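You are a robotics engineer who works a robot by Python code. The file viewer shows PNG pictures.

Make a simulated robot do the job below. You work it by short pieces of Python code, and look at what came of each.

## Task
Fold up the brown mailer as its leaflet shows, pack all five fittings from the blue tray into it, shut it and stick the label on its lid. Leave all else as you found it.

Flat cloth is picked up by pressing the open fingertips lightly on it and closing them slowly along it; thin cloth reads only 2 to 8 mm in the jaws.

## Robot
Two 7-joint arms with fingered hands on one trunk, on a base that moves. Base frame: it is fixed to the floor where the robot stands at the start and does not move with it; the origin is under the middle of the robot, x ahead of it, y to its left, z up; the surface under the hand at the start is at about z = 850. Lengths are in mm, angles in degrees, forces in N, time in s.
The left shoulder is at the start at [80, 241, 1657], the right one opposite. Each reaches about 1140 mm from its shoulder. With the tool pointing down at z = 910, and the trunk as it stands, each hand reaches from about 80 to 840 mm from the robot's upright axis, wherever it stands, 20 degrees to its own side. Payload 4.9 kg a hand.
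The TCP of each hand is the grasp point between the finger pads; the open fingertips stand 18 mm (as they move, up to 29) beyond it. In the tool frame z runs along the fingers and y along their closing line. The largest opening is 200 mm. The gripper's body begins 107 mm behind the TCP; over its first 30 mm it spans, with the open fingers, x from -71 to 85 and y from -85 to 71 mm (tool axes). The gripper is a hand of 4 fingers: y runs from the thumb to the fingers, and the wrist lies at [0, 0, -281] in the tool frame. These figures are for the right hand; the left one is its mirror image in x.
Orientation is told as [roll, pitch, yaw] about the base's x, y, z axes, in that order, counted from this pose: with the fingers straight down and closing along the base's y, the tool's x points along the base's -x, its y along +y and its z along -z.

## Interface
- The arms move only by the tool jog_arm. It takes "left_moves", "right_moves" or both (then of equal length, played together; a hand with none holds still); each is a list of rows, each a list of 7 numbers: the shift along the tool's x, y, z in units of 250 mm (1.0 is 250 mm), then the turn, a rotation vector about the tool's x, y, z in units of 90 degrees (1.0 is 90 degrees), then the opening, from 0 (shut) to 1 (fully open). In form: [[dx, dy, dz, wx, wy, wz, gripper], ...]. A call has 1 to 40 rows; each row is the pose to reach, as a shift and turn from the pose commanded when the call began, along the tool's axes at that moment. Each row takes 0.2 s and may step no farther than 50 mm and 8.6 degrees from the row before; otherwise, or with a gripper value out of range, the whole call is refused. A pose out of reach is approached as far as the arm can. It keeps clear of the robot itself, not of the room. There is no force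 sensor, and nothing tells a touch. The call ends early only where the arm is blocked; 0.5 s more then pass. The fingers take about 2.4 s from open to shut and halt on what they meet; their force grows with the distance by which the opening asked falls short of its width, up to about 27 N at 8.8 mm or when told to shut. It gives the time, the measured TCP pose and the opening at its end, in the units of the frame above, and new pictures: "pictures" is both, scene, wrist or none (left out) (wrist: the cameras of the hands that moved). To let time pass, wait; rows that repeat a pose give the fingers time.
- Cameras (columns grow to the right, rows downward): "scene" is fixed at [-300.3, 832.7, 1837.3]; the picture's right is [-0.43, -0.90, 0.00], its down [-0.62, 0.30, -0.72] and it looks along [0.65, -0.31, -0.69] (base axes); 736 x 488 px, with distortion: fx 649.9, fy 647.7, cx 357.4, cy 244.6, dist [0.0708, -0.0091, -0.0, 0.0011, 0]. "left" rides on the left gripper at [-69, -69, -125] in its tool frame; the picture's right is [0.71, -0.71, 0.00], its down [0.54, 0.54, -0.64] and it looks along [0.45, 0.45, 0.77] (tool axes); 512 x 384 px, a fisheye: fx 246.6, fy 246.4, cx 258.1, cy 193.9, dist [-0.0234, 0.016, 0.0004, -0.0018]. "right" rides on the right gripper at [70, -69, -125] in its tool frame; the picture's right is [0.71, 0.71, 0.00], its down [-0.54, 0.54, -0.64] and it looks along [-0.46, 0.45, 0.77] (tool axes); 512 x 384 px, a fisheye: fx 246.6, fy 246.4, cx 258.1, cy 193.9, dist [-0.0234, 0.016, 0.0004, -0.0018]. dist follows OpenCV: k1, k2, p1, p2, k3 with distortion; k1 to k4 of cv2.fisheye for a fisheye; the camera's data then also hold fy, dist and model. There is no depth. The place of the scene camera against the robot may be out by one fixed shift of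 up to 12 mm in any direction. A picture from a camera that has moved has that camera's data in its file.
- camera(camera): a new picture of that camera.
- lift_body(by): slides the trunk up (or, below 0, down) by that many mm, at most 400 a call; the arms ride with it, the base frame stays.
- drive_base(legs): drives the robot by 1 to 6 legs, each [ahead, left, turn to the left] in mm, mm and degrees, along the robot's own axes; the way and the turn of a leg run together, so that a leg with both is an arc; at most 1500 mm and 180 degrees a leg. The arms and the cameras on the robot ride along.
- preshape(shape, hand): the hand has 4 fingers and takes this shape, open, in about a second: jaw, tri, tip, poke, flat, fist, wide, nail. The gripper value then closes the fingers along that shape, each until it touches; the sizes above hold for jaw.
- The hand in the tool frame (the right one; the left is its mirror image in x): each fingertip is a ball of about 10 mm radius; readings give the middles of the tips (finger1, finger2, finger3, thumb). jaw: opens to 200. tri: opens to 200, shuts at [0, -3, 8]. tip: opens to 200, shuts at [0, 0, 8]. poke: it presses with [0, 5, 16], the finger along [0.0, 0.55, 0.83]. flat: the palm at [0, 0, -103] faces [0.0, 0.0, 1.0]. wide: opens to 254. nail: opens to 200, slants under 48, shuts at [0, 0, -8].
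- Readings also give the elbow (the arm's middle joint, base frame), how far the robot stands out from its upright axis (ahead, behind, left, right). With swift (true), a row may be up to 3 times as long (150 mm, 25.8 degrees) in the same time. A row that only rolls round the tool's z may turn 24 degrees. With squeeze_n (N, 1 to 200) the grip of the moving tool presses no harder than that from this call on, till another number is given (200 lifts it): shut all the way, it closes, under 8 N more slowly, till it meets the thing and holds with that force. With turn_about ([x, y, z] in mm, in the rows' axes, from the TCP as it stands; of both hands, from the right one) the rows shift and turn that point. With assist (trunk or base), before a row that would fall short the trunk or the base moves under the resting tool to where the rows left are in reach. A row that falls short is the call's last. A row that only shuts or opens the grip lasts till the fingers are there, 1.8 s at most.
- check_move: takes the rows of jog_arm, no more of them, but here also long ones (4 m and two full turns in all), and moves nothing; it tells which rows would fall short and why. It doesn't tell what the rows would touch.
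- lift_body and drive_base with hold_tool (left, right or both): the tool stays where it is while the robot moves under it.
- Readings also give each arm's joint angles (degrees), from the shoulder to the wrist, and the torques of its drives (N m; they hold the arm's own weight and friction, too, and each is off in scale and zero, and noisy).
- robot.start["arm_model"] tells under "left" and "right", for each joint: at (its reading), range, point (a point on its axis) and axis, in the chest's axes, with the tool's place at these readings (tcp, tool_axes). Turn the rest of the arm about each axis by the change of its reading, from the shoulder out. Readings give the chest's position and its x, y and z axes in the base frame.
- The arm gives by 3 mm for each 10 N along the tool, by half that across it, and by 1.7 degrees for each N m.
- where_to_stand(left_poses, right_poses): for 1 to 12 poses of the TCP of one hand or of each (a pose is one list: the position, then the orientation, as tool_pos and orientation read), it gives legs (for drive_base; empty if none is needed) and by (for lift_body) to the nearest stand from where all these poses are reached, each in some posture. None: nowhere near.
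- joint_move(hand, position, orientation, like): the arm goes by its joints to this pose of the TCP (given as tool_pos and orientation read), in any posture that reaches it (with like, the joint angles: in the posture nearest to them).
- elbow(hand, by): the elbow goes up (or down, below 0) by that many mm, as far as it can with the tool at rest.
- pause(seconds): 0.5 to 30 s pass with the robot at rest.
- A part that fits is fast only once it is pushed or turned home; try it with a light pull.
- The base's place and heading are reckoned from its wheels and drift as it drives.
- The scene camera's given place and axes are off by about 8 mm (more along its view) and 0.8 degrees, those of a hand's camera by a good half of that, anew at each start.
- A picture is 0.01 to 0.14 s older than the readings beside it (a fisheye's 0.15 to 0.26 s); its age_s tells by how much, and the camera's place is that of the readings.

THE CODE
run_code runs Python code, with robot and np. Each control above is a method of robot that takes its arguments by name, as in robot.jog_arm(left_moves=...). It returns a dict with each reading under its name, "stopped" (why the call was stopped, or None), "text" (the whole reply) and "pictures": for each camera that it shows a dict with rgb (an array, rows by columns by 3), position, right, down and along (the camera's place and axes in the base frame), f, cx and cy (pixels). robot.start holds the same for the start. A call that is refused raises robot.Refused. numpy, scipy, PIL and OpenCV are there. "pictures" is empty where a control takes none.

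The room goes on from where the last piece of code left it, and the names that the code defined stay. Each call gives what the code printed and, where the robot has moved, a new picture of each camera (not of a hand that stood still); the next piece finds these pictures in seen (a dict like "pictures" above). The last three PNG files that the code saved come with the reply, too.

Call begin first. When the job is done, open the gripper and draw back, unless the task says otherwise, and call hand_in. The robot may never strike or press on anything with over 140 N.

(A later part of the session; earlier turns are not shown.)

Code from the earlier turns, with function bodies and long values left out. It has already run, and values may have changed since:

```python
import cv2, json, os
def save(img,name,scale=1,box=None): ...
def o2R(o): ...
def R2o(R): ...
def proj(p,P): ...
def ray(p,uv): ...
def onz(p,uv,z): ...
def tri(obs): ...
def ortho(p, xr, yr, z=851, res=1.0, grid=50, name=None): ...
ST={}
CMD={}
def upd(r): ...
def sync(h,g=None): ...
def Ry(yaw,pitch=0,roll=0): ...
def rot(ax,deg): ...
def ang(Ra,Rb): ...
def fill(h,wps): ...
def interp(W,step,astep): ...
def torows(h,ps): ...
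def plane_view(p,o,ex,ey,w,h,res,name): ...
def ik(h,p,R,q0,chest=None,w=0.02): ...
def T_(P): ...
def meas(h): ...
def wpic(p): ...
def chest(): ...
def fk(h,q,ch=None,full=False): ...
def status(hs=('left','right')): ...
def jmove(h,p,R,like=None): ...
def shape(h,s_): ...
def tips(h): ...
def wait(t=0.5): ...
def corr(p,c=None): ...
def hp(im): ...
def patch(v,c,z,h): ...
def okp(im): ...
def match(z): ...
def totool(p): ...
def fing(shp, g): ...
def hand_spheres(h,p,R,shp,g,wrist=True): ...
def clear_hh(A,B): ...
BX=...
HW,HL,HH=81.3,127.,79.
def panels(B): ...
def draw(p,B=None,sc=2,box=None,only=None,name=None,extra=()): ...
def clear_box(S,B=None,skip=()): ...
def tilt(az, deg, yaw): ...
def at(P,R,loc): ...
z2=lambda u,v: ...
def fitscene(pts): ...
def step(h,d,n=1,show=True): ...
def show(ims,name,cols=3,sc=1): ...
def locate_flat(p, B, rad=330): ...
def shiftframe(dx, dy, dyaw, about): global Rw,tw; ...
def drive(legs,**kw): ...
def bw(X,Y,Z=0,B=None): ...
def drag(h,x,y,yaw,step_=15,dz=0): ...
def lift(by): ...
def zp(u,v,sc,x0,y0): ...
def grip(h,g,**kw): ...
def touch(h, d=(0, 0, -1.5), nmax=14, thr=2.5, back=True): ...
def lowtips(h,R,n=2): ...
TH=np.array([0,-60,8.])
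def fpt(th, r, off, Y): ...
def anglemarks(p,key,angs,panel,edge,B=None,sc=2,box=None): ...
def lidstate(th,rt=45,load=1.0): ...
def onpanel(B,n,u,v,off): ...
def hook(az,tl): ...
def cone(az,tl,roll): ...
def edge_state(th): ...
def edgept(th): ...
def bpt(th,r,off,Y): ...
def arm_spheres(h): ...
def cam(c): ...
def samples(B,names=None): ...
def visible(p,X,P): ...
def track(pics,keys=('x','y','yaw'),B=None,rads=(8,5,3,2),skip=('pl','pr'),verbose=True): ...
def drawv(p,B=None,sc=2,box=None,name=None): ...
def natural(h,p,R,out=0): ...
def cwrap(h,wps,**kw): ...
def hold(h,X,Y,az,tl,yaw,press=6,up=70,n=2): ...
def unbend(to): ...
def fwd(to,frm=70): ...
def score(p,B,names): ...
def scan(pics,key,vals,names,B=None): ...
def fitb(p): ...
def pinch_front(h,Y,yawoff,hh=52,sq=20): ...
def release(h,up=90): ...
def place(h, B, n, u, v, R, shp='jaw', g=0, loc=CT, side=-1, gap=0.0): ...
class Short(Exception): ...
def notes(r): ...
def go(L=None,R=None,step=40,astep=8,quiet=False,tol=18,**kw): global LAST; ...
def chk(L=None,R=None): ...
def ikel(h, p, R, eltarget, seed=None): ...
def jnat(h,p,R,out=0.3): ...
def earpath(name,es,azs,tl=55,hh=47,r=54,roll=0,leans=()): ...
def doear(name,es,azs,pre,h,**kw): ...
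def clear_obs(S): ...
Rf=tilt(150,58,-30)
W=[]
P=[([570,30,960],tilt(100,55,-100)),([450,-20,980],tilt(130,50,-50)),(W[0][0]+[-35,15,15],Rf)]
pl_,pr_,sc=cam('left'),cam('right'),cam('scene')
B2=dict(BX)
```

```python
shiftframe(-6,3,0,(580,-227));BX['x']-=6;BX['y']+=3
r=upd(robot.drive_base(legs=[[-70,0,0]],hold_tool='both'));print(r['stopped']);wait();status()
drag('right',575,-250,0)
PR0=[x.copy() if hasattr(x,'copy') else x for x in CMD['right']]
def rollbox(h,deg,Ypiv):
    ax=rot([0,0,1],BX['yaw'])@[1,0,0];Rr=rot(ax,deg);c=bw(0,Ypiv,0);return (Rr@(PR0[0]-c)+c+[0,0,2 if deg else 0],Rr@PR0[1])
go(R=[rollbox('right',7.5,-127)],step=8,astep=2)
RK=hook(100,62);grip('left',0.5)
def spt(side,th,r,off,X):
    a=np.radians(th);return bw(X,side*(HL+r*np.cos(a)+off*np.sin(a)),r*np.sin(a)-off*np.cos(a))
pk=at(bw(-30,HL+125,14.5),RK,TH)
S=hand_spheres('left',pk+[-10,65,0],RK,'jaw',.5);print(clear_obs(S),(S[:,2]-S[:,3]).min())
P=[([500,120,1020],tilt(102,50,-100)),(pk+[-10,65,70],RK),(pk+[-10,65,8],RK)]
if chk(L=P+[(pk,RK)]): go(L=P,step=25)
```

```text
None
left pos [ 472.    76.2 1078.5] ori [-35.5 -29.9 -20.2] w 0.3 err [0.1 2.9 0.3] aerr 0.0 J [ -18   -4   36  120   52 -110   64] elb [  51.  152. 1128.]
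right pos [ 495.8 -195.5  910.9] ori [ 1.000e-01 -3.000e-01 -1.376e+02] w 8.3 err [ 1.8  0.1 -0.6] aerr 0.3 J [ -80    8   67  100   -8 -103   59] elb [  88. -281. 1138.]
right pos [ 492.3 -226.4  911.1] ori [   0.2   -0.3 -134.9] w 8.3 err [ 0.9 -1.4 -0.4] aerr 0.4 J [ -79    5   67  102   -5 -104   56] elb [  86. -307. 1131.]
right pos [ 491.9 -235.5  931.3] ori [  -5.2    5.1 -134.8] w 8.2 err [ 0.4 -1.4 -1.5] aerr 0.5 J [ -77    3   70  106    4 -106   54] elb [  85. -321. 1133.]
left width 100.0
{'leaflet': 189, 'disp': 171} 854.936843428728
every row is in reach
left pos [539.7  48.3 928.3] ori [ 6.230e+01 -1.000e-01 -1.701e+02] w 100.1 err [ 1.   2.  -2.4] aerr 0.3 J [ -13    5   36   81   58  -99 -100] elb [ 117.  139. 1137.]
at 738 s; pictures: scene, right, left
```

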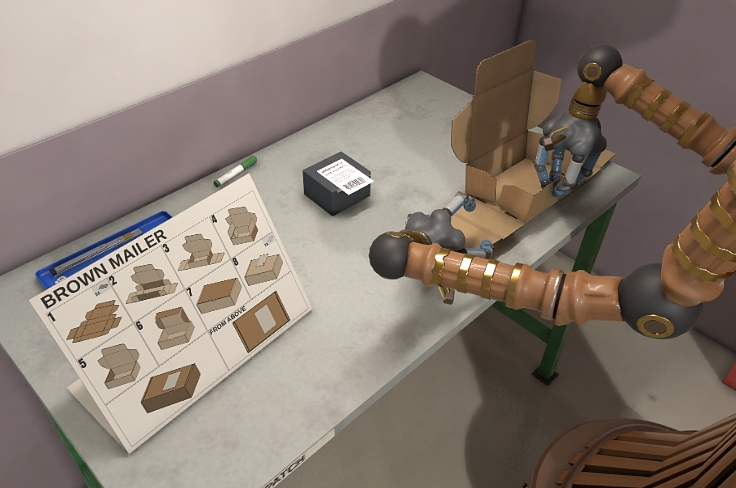

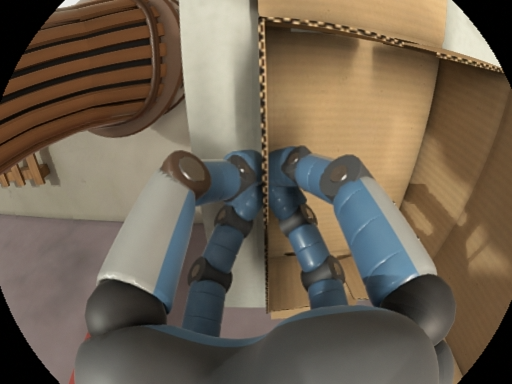

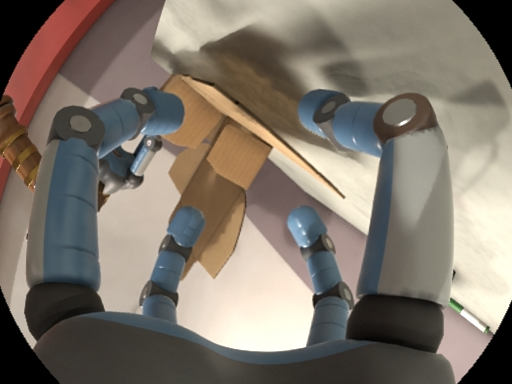

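```python
go(L=[(pk+[0,0,7],RK)],step=12)
go(R=[rollbox('right',0,-127)],step=8,astep=2)
release('right',up=75)
grip('right',0)
go(R=[([535,-285,990],tilt(-105,25,-135))],quiet=True);wait()
pl_,pr_,sc=cam('left'),cam('right'),cam('scene');BX['sl']=12
track([pl_,pr_,sc],['x','y','yaw','f','b','lid','sl'])
show([drawv(pl_,sc=1.2),drawv(pr_,sc=1.2),cv2.resize(drawv(sc,sc=3,box=(350,20,700,283)),(614,461))],'a.png',3)
```

```text
left pos [549.1 -17.3 929.1] ori [  62.1    0.  -170. ] w 100.1 err [ 0.4  1.5 -0.6] aerr 0.1 J [-18   4  32  83  60 -91 -96] elb [ 110.  130. 1133.]
right pos [ 493.7 -228.1  910.8] ori [  -0.2    0.3 -134.7] w 8.1 err [ 2.2 -3.1 -0.7] aerr 0.5 J [ -78    5   66  102   -4 -104   55] elb [  85. -306. 1133.]
right width 58.8
right pos [ 493.2 -227.4  987. ] ori [ 1.000e-01 -2.000e-01 -1.346e+02] w 59.0 err [ 1.7 -2.4  0.5] aerr 0.5 J [ -76   10   67  110  -10 -114   50] elb [  99. -271. 1142.]
right width 0.1
{'x': 577.5, 'y': -250.3, 'yaw': 0.6, 'f': 85.3, 'b': 83.1, 'lid': 2.1, 'sl': 7.8} n 1012 med 0.54
at 748 s; pictures: scene, right, left, a.png
```

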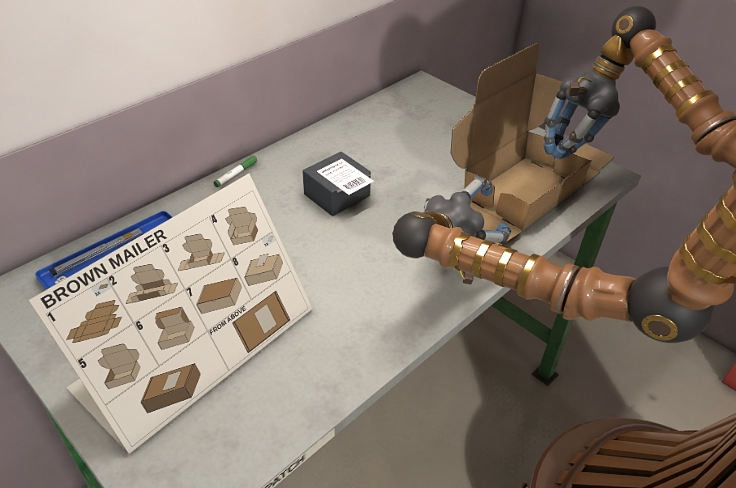

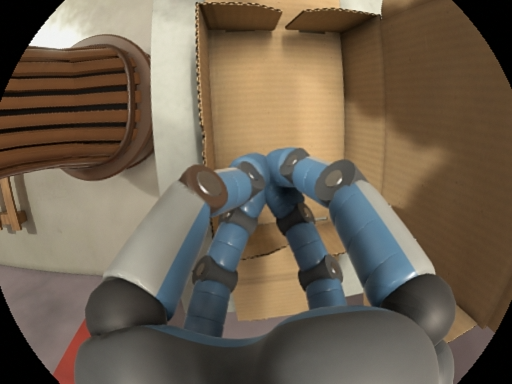

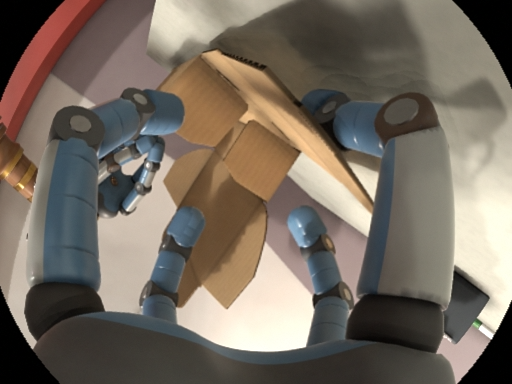

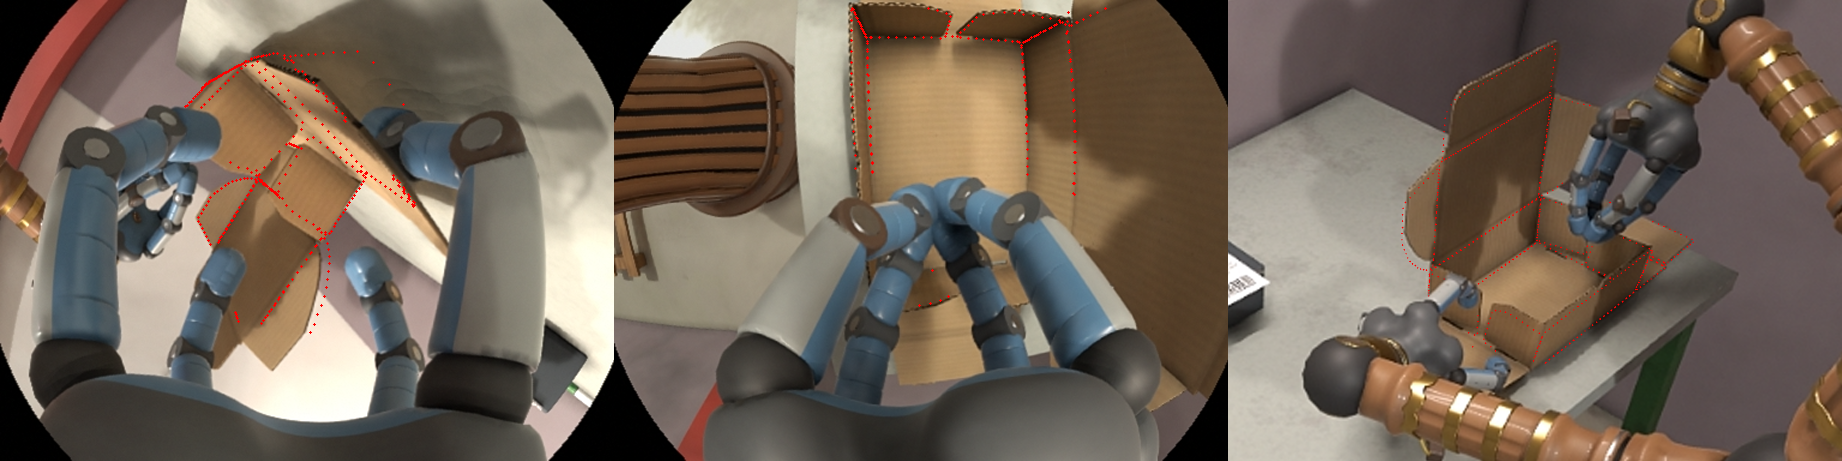

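```python
BX.update(dr=40,efr=94,ebr=84)
Rh=tilt(-110,25,-135);HOLD=hand_spheres('right',at(bw(-3,-32,12),Rh,lowtips('right',Rh,2)),Rh,'jaw',0);print(clear_box(HOLD))
p=at(bw(-3,-32,12),Rh,lowtips('right',Rh,2))
go(R=[(p+[0,0,70],Rh),(p+[0,0,12],Rh),(p+[0,0,4],Rh)],step=12,quiet=True);touch('right');step('right',[0,0,-3],2);HOLD=arm_spheres('right')
pl_,pr_,sc=cam('left'),cam('right'),cam('scene');BX['sl']=12
track([pl_,pr_,sc],['x','y','yaw','f','b','lid','sl','efl','ebl'])
show([drawv(pl_,sc=1.2),drawv(pr_,sc=1.2),cv2.resize(drawv(sc,sc=3,box=(350,20,700,283)),(614,461))],'a.png',3)
def sidestate(m,th,psi): return dict(BX,**{'s'+m:th,'p'+m:min(psi/2,90),'i'+m:psi-min(psi/2,90)})
WA=[]
for th,psi in[(12,4),(22,10),(35,18),(50,24),(65,26),(78,26),(88,26)]:
    B=sidestate('l',th,psi);Rk=hook(100,np.interp(th,[20,88],[62,58]));p=at(onpanel(B,'il',-25,40,-12),Rk,TH);WA.append((p,Rk));S=hand_spheres('left',p,Rk,'jaw',.5)
    print(th,p.round(),clear_box(S,B),round(clear_hh(S,HOLD)))
```

```text
{'base': 1.8, 'efr': 15.1, 'f': 22.9}
right touch after 3 err [-0.4 -1.1  2.9] tipz [872.  868.4 864.1 869.3]
[ 573.8 -278.8  870.9] err [-0.6 -1.2  5.6] a 0.4 tipz [871.7 868.2 864.7 869. ] tq [-2.3 10.2 -5.7  2.  -0.9  0.2  0.1]
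[ 573.8 -278.8  867.9] err [-0.8 -2.1  8.6] a 0.5 tipz [871.7 868.2 864.7 869. ] tq [-2.4  9.8 -6.1 -1.8 -1.1  0.4  0.1]
{'x': 575.5, 'y': -250.9, 'yaw': 1.0, 'f': 87.4, 'b': 82.7, 'lid': 1.9, 'sl': 11.0, 'efl': 92.5, 'ebl': 94.4} n 898 med 0.49
12 [550. -19. 926.] {'il': -0.5} 164
22 [550. -25. 952.] {'il': -0.5} 152
35 [550. -42. 983.] {'il': -0.5} 130
50 [ 551.  -70. 1010.] {'il': -0.5} 103
65 [ 552. -102. 1026.] {'il': -0.5} 76
78 [ 552. -130. 1033.] {'il': -0.5} 52
88 [ 553. -153. 1034.] {'il': -0.5} 34
at 754 s; pictures: scene, right, a.png
```

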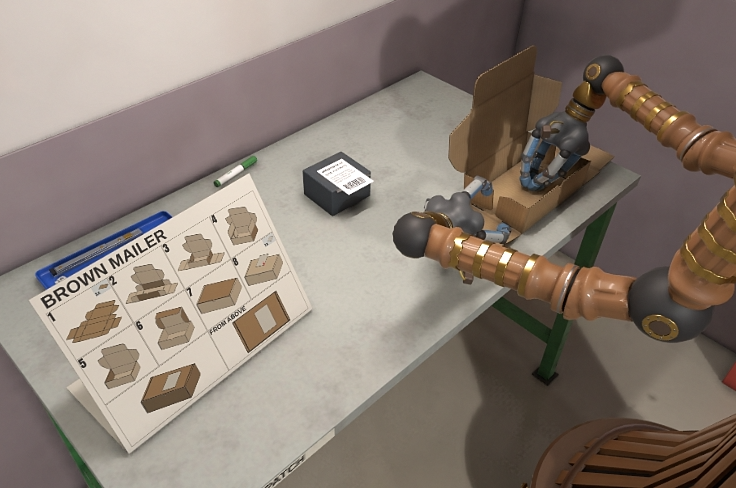

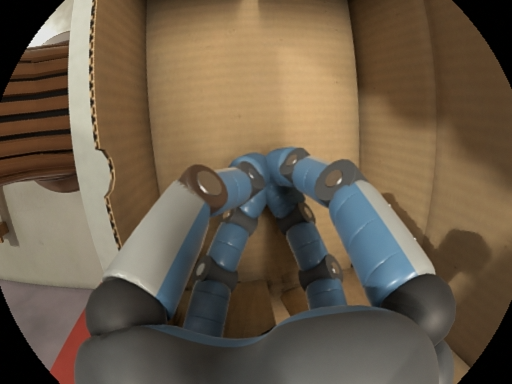

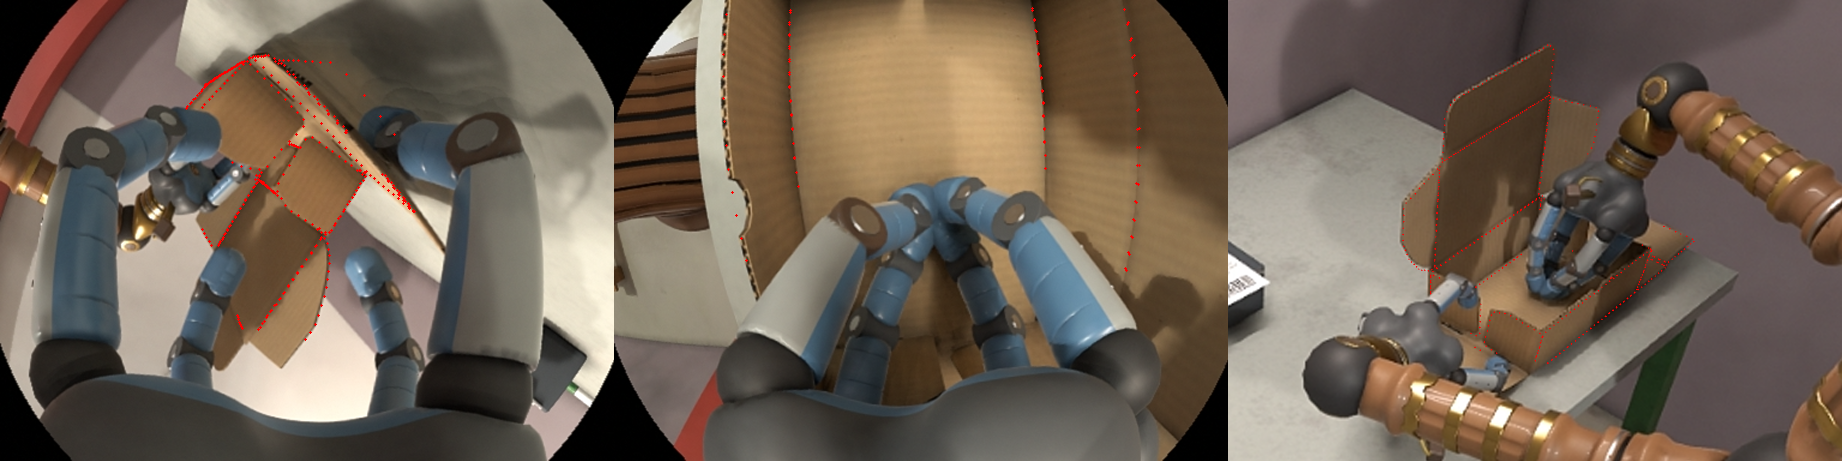

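```python
def clawpose(h,th,psi,dI,hO,X=-8,spread=None,tl=None,oO=12.5,oI=12.5,camside='front'):
    m='l' if h=='left' else 'r';sy=1 if m=='l' else -1;B=sidestate(m,th,psi)
    I=onpanel(B,'i'+m,X,sy*dI,-oI);ex=rot([0,0,1],BX['yaw'])@[1,0,0];inw=rot([0,0,1],BX['yaw'])@[0,-sy,0]
    if spread is None: O=onpanel(B,'s'+m,X,sy*hO,-oO)
    else: O=I-spread*(inw*np.cos(np.radians(tl))+np.array([0,0,1])*np.sin(np.radians(tl)))
    d=I-O;Ld=np.linalg.norm(d);tl_=np.degrees(np.arctan2(d[2],d@inw));r=Ld/np.sqrt(2);g=(r-10)/100
    yaw={'front':-135 if h=='left' else -45,'in':-45 if h=='left' else -135}[camside]
    R=tilt(90*sy+BX['yaw'],tl_,yaw+BX['yaw']);return at((I+O)/2,R,[0,0,8]),R,float(np.clip(g,0,1)),B,tl_
SEQ=[(50,4,36,None,40,68),(62,16,40,None,50,68),(76,26,44,None,66,68),(88,34,48,None,84,66),(90,55,50,42,None,None),(90,75,52,42,None,None),(90,95,52,42,None,None),(90,115,52,40,None,None),(90,135,50,38,None,None),(90,150,48,36,None,None),(90,165,46,35,None,None),(90,180,44,34,None,None)]
Rh2=tilt(-110,25,-60);HOLD2=hand_spheres('right',at(bw(-3,-32,12),Rh2,lowtips('right',Rh2,2)),Rh2,'jaw',0);print(clear_box(HOLD2))
for th,psi,dI,hO,sp,tl in SEQ:
    p,R,g,B,t_=clawpose('left',th,psi,dI,hO,spread=sp,tl=tl);S=hand_spheres('left',p,R,'jaw',g)
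    print(th,psi,p.round(),'g %.2f tilt %.0f'%(g,t_),clear_box(S,B),round(clear_hh(S,HOLD)),round(clear_hh(S,HOLD2)),clear_box(HOLD,B).get('il'),'zmin',round((S[:,2]-S[:,3]).min()))
```

```text
{'base': 2.0, 'f': 11.6, 'efr': 14.7, 'ebr': 18.2}
50 4 [563. -23. 924.] g 0.18 tilt 68 {'il': -0.5} 193 199 None zmin 885
62 16 [564. -47. 945.] g 0.25 tilt 68 {'il': 0.0} 158 176 None zmin 902
76 26 [565. -82. 954.] g 0.37 tilt 68 {'il': 0.0, 'sl': 16.4, 'pl': 16.5} 118 143 None zmin 907
88 34 [ 565. -114.  950.] g 0.49 tilt 66 {'il': -0.0, 'sl': 5.5, 'efl': 10.7, 'ebl': 13.3, 'pl': 16.8} 85 110 None zmin 898
90 55 [ 565. -130.  939.] g 0.58 tilt 59 {'sl': -0.0, 'il': -0.0, 'efl': 2.9, 'ebl': 5.2, 'f': 20.5} 73 86 None zmin 884
90 75 [ 566. -138.  933.] g 0.56 tilt 47 {'sl': 0.0, 'il': -0.0, 'efl': 2.9, 'ebl': 5.3, 'f': 21.6} 68 68 None zmin 883
90 95 [ 566. -143.  925.] g 0.52 tilt 35 {'sl': 0.0, 'il': 0.0, 'efl': 3.1, 'ebl': 5.6, 'f': 24.6} 61 56 None zmin 884
90 115 [ 566. -144.  915.] g 0.46 tilt 24 {'sl': 0.0, 'il': -0.0, 'efl': 3.3, 'ebl': 5.9, 'f': 22.6} 57 53 None zmin 882
90 135 [ 566. -142.  906.] g 0.37 tilt 15 {'sl': -0.0, 'il': 0.0, 'efl': 3.5, 'ebl': 6.3, 'f': 20.3, 'pl': 23.8} 38 56 None zmin 880
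90 150 [ 566. -138.  900.] g 0.29 tilt 10 {'sl': 0.0, 'il': 0.0, 'efl': 3.8, 'ebl': 6.7, 'f': 19.9, 'pl': 23.0} 29 58 None zmin 878
90 165 [ 565. -133.  896.] g 0.21 tilt 4 {'sl': 0.0, 'il': 0.0, 'efl': 4.0, 'ebl': 7.2, 'f': 20.0, 'pl': 21.5} 21 60 None zmin 876
90 180 [ 565. -128.  894.] g 0.13 tilt 1 {'sl': -0.0, 'il': 0.0, 'ebl': 2.8, 'efl': 4.2, 'pl': 19.2, 'f': 22.3, 'base': 24.5} 19 64 None zmin 876
at 754 s; pictures: none, as the robot has not moved
```

```python
chk(L=WA)
def look3(keys,name='a.png',**kw):
    pl_,pr_,sc=cam('left'),cam('right'),cam('scene')
    if keys: track([pl_,pr_,sc],keys,**kw)
    show([drawv(pl_,sc=1.2),drawv(pr_,sc=1.2),cv2.resize(drawv(sc,sc=4,box=(400,40,660,235)),(614,461))],name,3);return pl_,pr_,sc
go(L=WA[1:4],step=10);wait();BX.update(sidestate('l',50,24));look3(['sl','pl','il'],'a.png')
go(L=WA[4:],step=8);wait();BX.update(sidestate('l',88,26));look3(['sl','pl','il'],'b.png');print(ST['left_joint torques'])
```

```text
every row is in reach
left pos [ 551.4  -67.8 1010.7] ori [  60.4    0.  -170. ] w 99.6 err [0.6 2.3 0.8] aerr 0.2 J [-22   2  28  96  59 -91 -81] elb [  96.  127. 1131.]
{'sl': 50.8, 'pl': 25.8, 'il': -13.0} n 666 med 0.5
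left pos [ 552.  -151.  1035.4] ori [ 5.81e+01 -1.00e-01 -1.70e+02] w 100.0 err [-0.6  2.2  1. ] aerr 0.1 J [-27   3  22 100  54 -85 -71] elb [ 102.  117. 1133.]
{'sl': 84.7, 'pl': 50.4, 'il': -28.2} n 533 med 0.36
[-2.2, 12.87, -0.21, 17.33, 2.66, 0.37, 0.18]
at 761 s; pictures: scene, left, a.png, b.png
```

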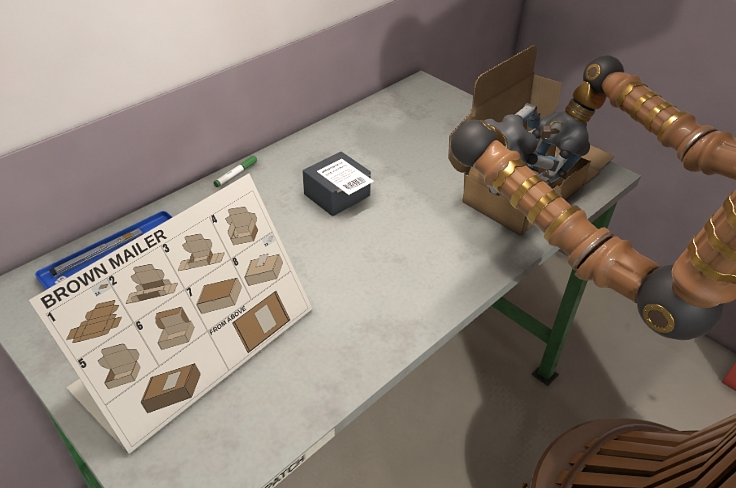

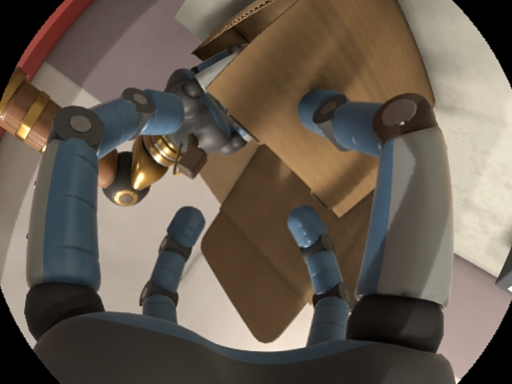

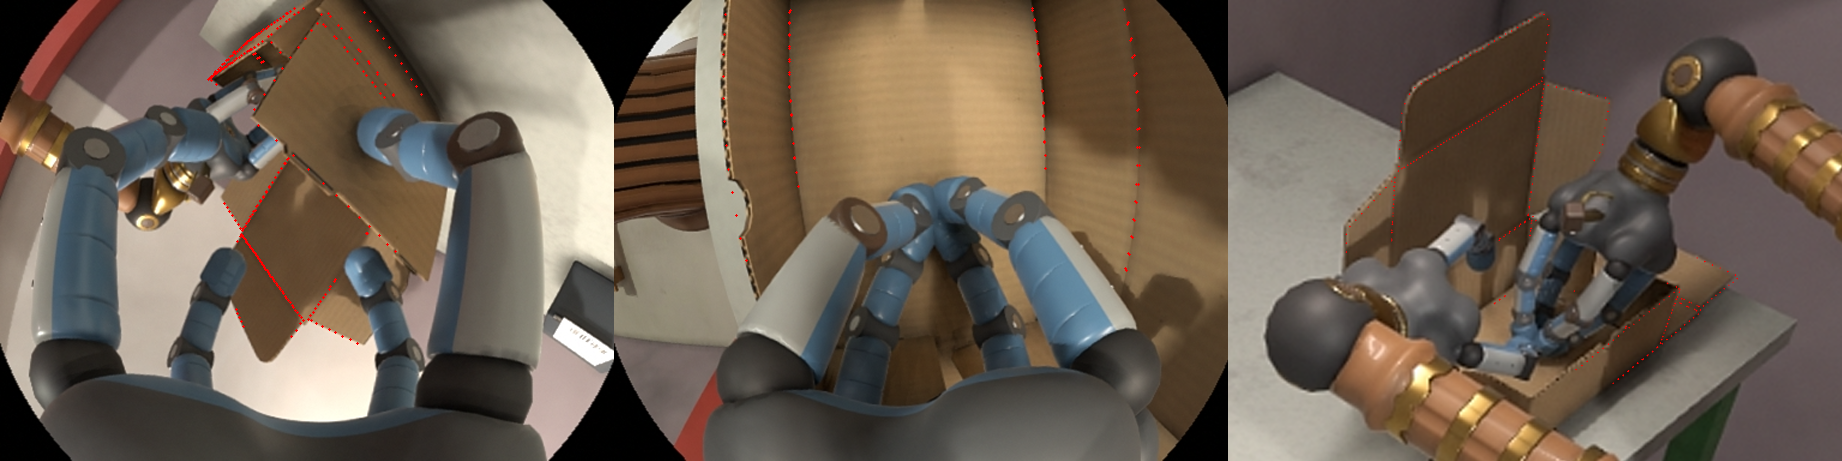

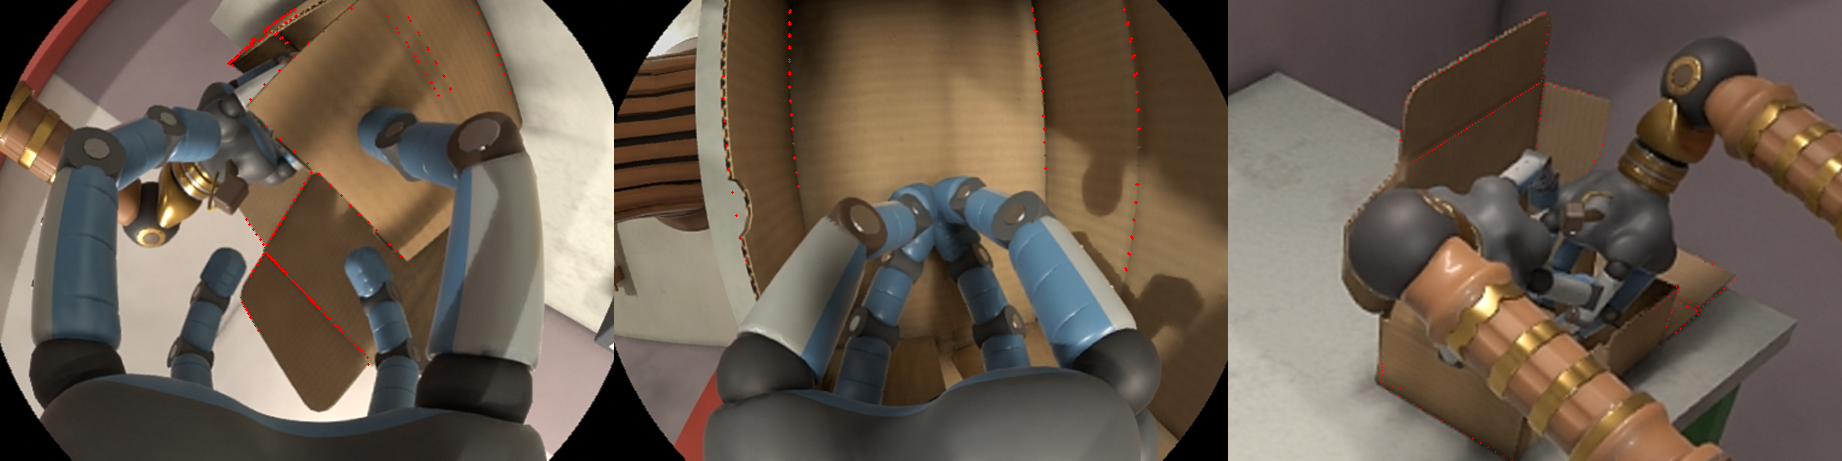

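```python
go(L=[WA[5],WA[4],WA[3]],step=8,quiet=True)
go(L=[(WA[3][0]+[0,35,0],),(WA[3][0]+[-12,100,5],)],step=12);wait(1)
BX.update(sidestate('l',50,4));pl_,sc=cam('left'),cam('scene');scan([pl_,sc],'sl',np.arange(30,80,1.5),['il','sl']);look3(['x','y','yaw','sl','il','f','b'])
```

```text
left pos [ 540.    30.2 1015. ] ori [  60.4    0.  -169.9] w 100.3 err [1.2 0.3 0.1] aerr 0.2 J [ -13    3   32   96   60 -102  -87] elb [ 102.  140. 1134.]
{'x': 575.9, 'y': -249.5, 'yaw': 1.1, 'sl': 57.0, 'il': 1.0, 'f': 87.7, 'b': 82.9} n 834 med 0.37
at 767 s; pictures: scene, left, a.png
```

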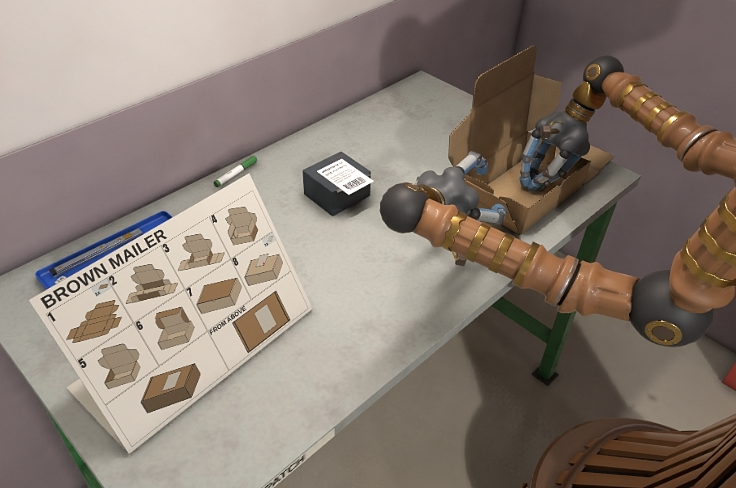

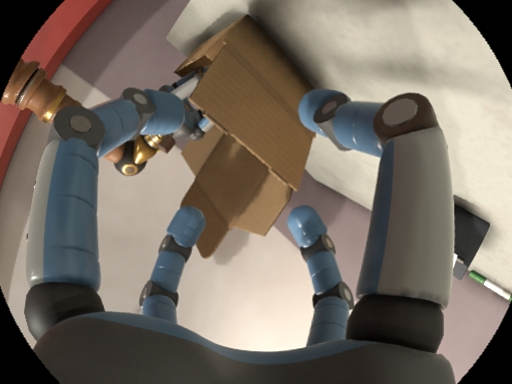

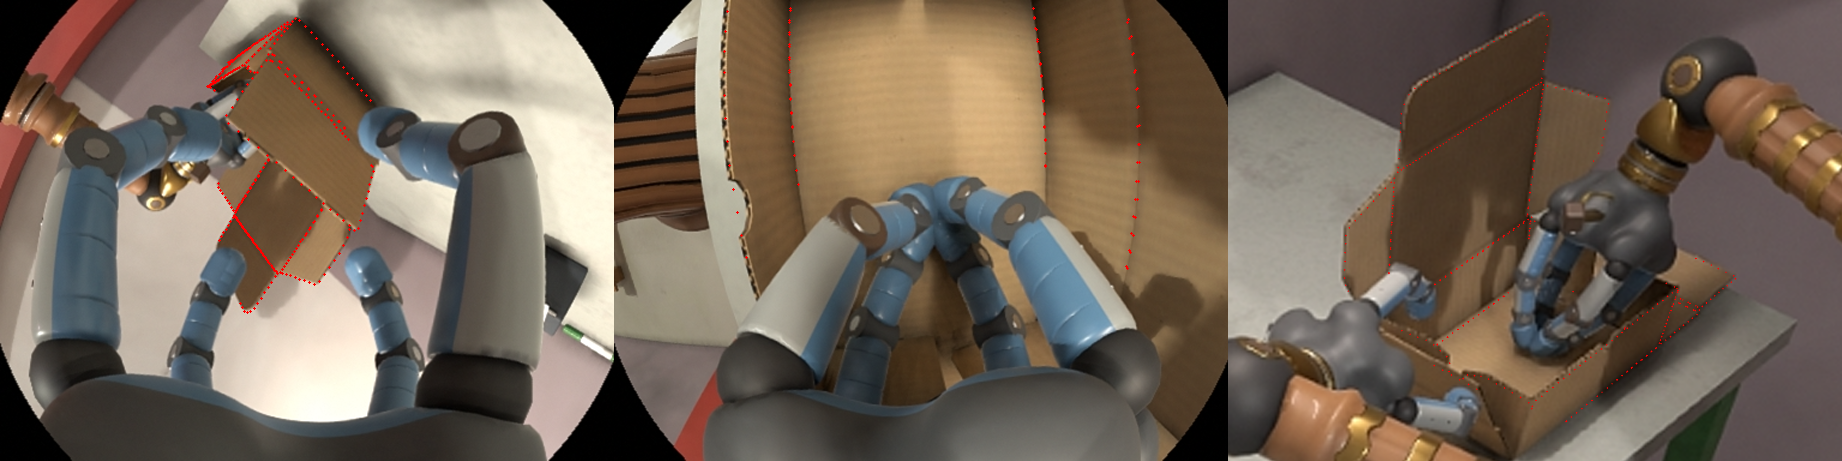

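```python
SEQ=[(56,4,38,None,42,68),(66,12,41,None,52,68),(77,20,44,None,66,68),(88,30,48,None,82,67),(90,52,50,42,None,None),(90,75,52,42,None,None),(90,95,52,42,None,None),(90,115,52,40,None,None),(90,135,50,38,None,None),(90,150,48,36,None,None),(90,165,46,35,None,None),(90,180,44,34,None,None)]
def clawseq(h,SEQ,**kw): return [clawpose(h,th,psi,dI,hO,spread=sp,tl=tl,**kw) for th,psi,dI,hO,sp,tl in SEQ]
CS=clawseq('left',SEQ);WC=[c[:3] for c in CS]
P=[(CMD['left'][0]+[0,35,-10],None,0.2),(WC[0][0]+[-10,80,10],WC[0][1],WC[0][2]),(WC[0][0]+[0,25,0],)]
for w in fill('left',P): S=hand_spheres('left',w[0],w[1],'jaw',w[2]);print(clear_box(S),clear_obs(S))
if chk(L=P+WC):
    go(L=P[:1],step=12,quiet=True);grip('left',0.2);go(L=P[1:],step=15,quiet=True)
    go(L=WC[:4],step=8,astep=4);wait();BX.update(CS[3][3]);look3(None,'a.png');print(ST['left_fingertips'],WC[3][2])
    go(L=WC[4:6],step=6,astep=4);wait();BX.update(CS[5][3]);look3(None,'b.png');print(ST['left_fingertips'],WC[5][2])
```

```text
{} {'leaflet': 216, 'disp': 212}
{} {'leaflet': 135, 'disp': 185}
{'il': 23.2} {'leaflet': 146, 'disp': 171}
every row is in reach
left width 41.3
left pos [ 566.2 -107.6  949.6] ori [  59.3  -40.8 -157.6] w 96.2 err [ 1.   2.2 -1.8] aerr 0.3 J [-26  11  36  75  60 -94 -53] elb [ 156.   96. 1146.]
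[[-58.7, -0.3, 7.9], [0.4, 61.2, 8.7], [58.1, -0.1, 7.7], [-0.4, -57.0, 8.1]] 0.47982756057296905
left pos [ 565.8 -134.   933.4] ori [  37.   -31.1 -144.3] w 114.0 err [0.1 2.5 0.2] aerr 0.3 J [-34  10  32  85  41 -90 -40] elb [ 145.   82. 1146.]
[[-66.8, -0.4, 8.3], [0.0, 66.9, 8.1], [66.3, 0.3, 8.6], [-0.3, -67.0, 7.6]] 0.564016187142116
at 778 s; pictures: scene, left, a.png, b.png
```

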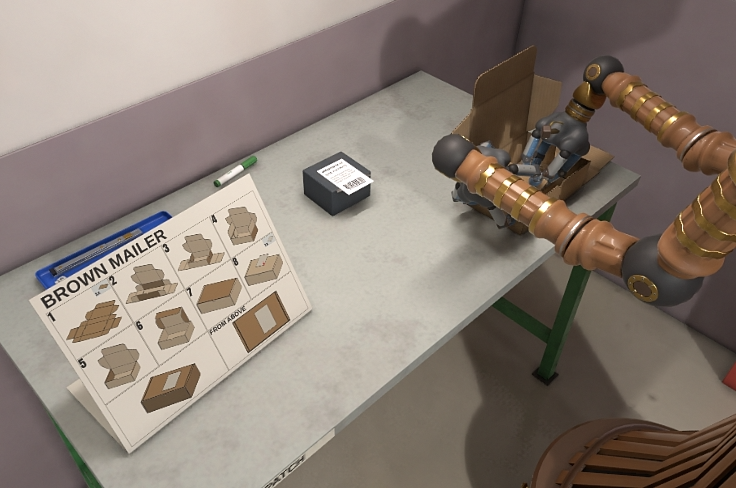

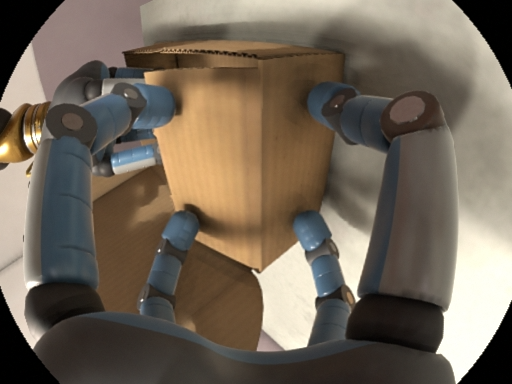

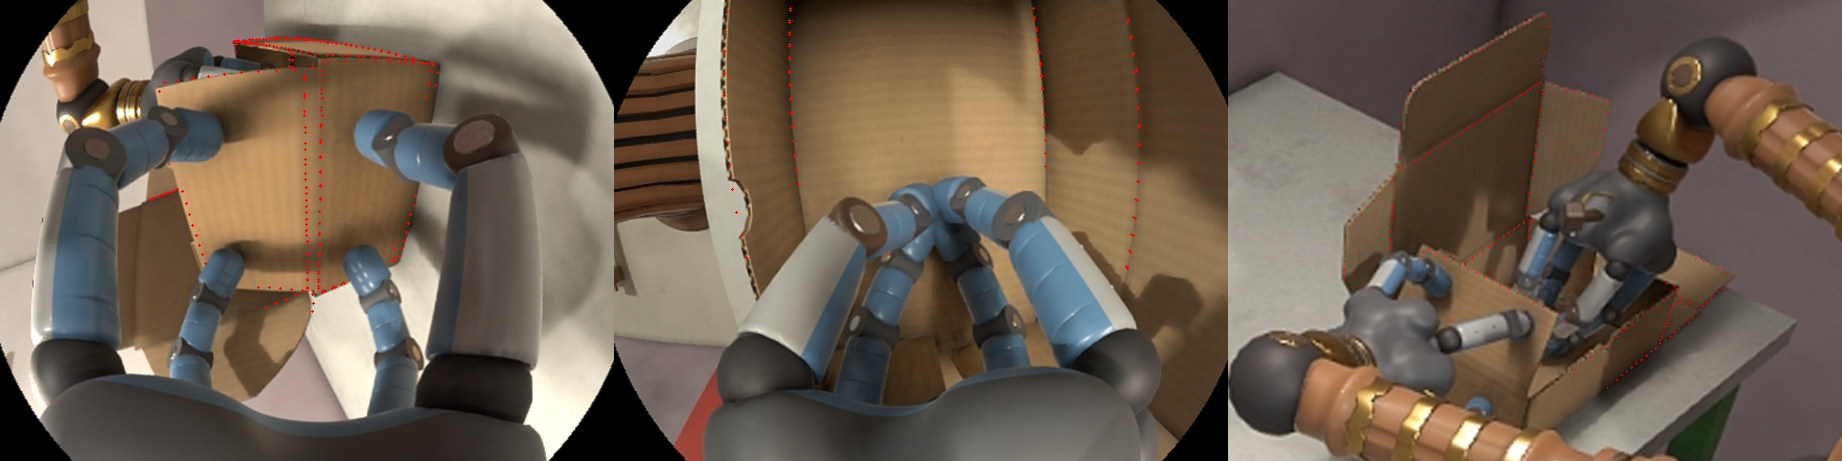

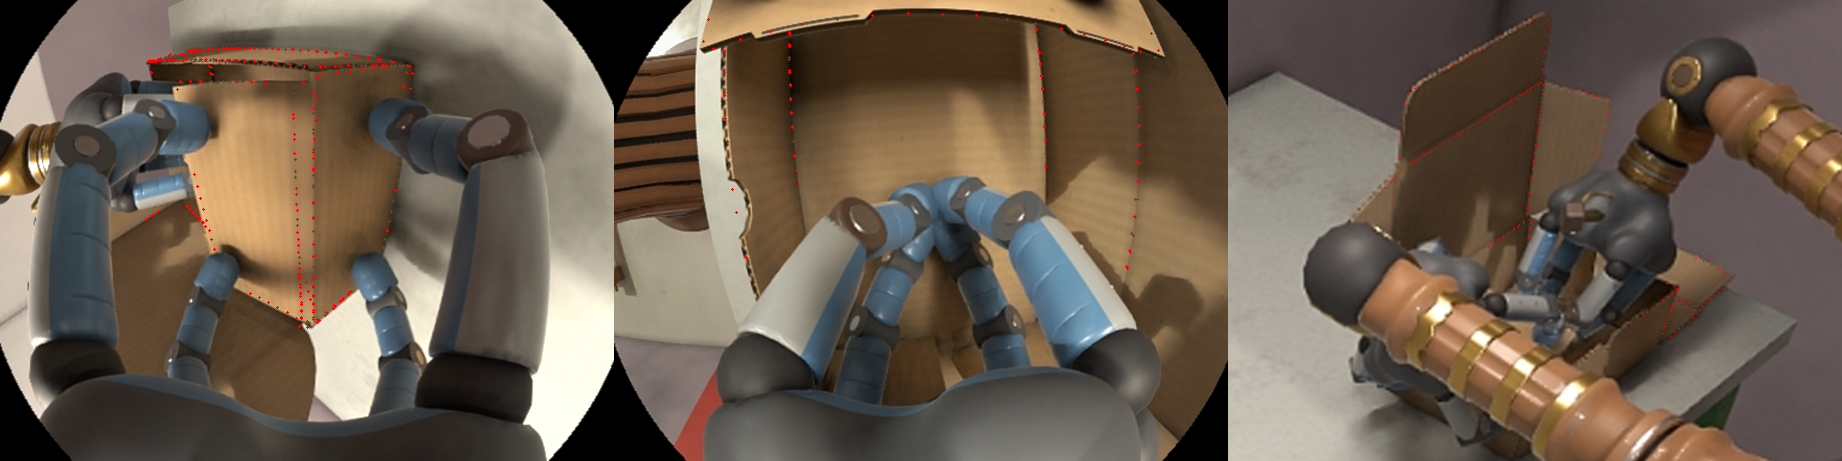

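```python
def sidestate(m,th,psi):
    p_=min(psi*0.75,90);return dict(BX,**{'s'+m:th,'p'+m:p_,'i'+m:psi-p_})
CS=clawseq('left',SEQ);WC=[c[:3] for c in CS]
go(L=WC[6:7],step=5,astep=3);wait();BX.update(CS[6][3]);look3(None,'a.png');print(ST['left_fingertips'],WC[6][2])
go(L=WC[7:9],step=5,astep=3);wait();BX.update(CS[8][3]);look3(None,'b.png');print(ST['left_fingertips'],WC[8][2],ST['left_joint torques'])
```

```text
left pos [ 565.6 -142.3  923. ] ori [  24.8  -22.4 -138.9] w 106.3 err [-0.2 -0.  -0.7] aerr 0.3 J [-36  11  28  88  27 -91 -33] elb [ 148.   72. 1144.]
[[-63.8, -0.5, 9.3], [0.0, 60.9, 7.5], [61.0, -0.4, 8.2], [-0.2, -61.1, 7.7]] 0.5136945046968283
left pos [ 565.1 -141.2  904.2] ori [   8.9   -8.7 -134.5] w 83.7 err [-0.7 -0.4 -0.1] aerr 0.3 J [-38  15  21  85   6 -95 -25] elb [ 170.   43. 1154.]
[[-48.6, 0.6, 5.9], [0.0, 49.0, 5.3], [47.7, 0.2, 7.2], [0.5, -48.3, 6.3]] 0.3680210614350807 [-0.43, 16.9, -0.39, 16.72, 0.09, 0.17, 0.12]
at 783 s; pictures: scene, left, a.png, b.png
```

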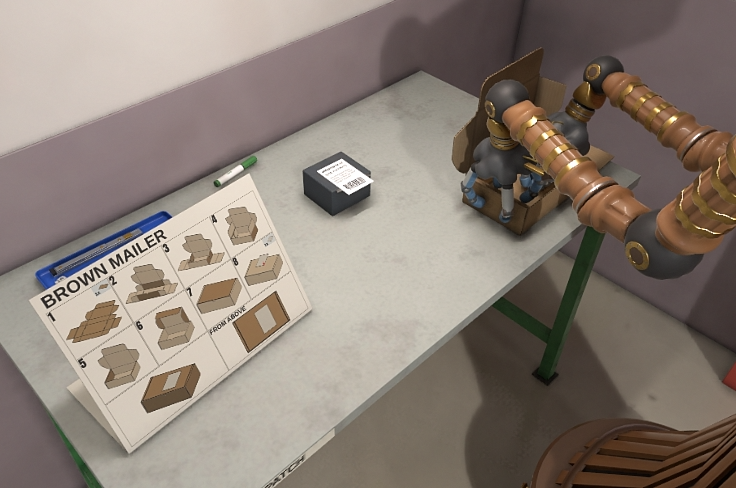

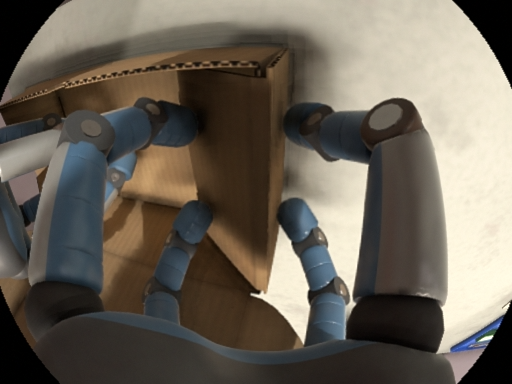

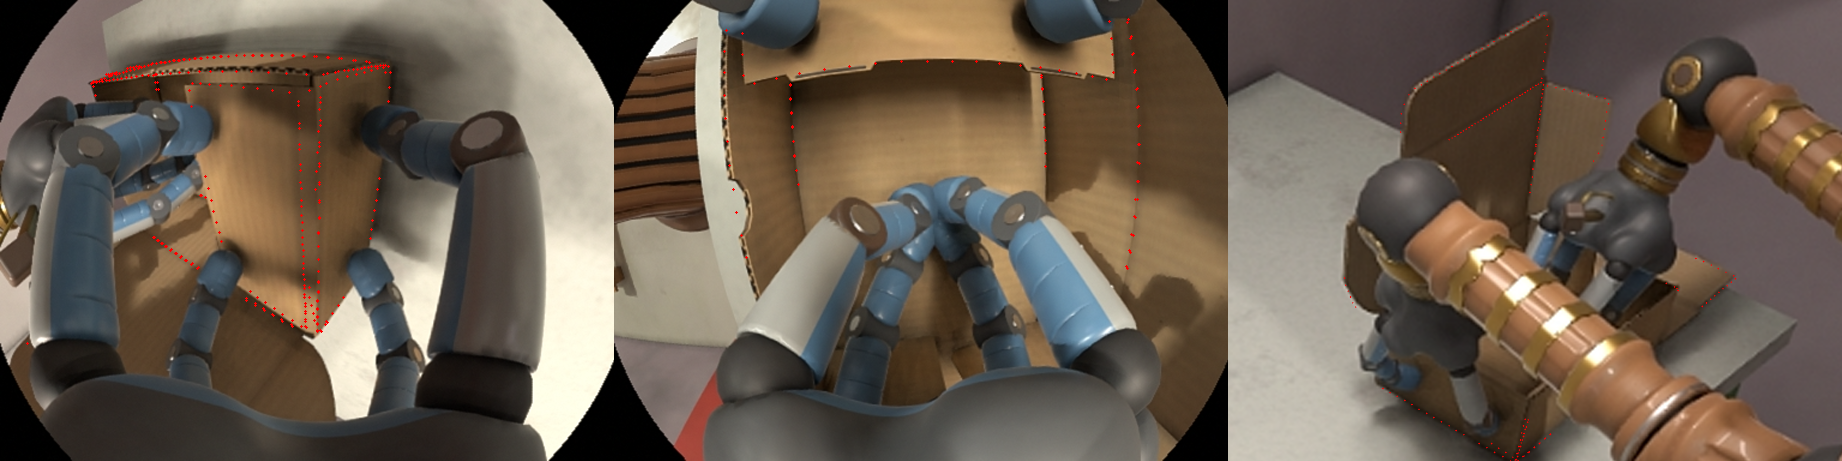

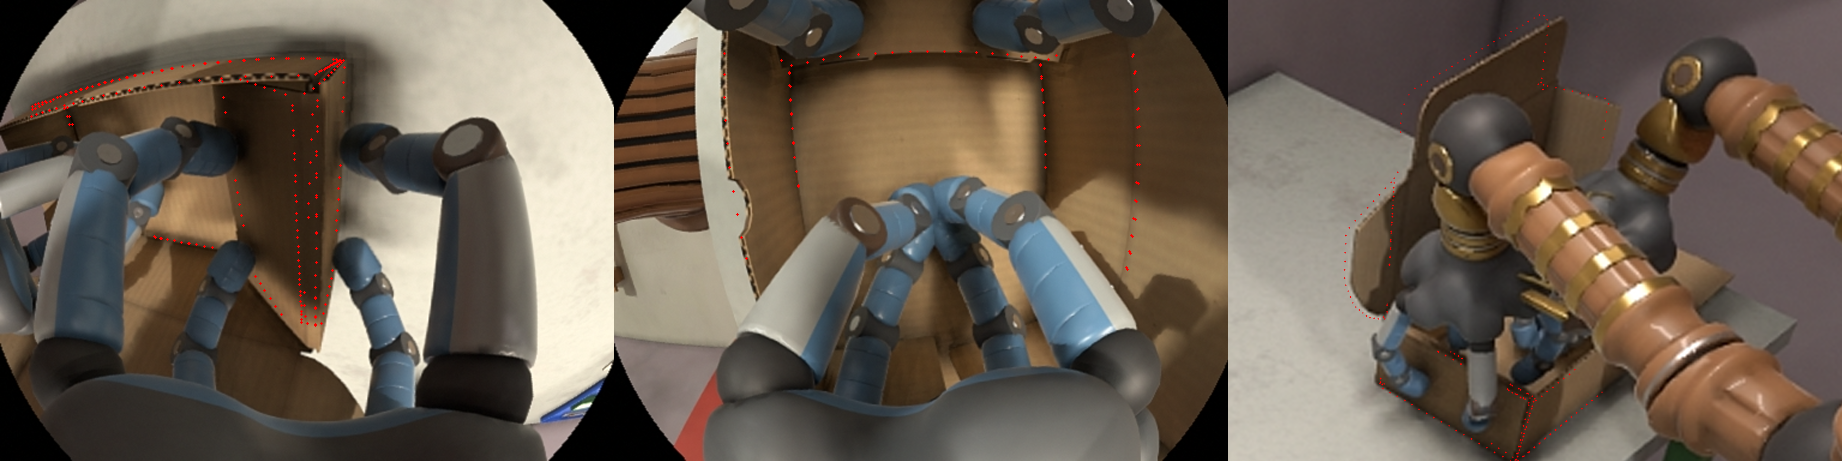

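```python
BX['b']=87
go(L=WC[9:11],step=3,astep=2);wait();BX.update(CS[10][3]);a=look3(None,'a.png');print(ST['left_fingertips'],WC[10][2],ST['left_joint torques'])
go(L=WC[11:],step=2,astep=2);go(L=[WC[11]]*3,quiet=True);wait();BX.update(CS[11][3]);b=look3(None,'b.png');print(ST['left_fingertips'],WC[11][2],ST['left_joint torques'])
show([draw(a[1],False,3,(110,0,400,90)),draw(b[1],False,3,(110,0,400,90))],'c.png',1)
```

```text
left pos [ 566.1 -133.4  896.2] ori [   2.2   -2.5 -133.7] w 83.6 err [ 0.5 -1.5  0.6] aerr 0.5 J [-39  17  18  82  -2 -97 -23] elb [ 175.   32. 1161.]
[[-48.4, 1.5, 5.3], [0.0, 49.0, 5.3], [46.2, 0.0, 7.1], [0.5, -48.3, 6.3]] 0.21494049118656083 [-0.4, 17.61, 0.28, 16.37, -0.08, -0.2, 0.13]
left pos [ 566.9 -126.2  893.2] ori [   0.6   -0.8 -133.9] w 83.6 err [ 1.4  0.3 -0.5] aerr 0.2 J [-39  17  18  81  -4 -97 -23] elb [ 182.   34. 1160.]
[[-47.9, 1.3, 6.6], [0.0, 49.0, 5.3], [46.2, 0.0, 7.1], [0.5, -48.3, 6.3]] 0.13337202060229938 [-0.97, 17.37, 0.05, 16.71, -0.18, -0.29, 0.16]
at 791 s; pictures: scene, left, a.png, b.png, c.png
```

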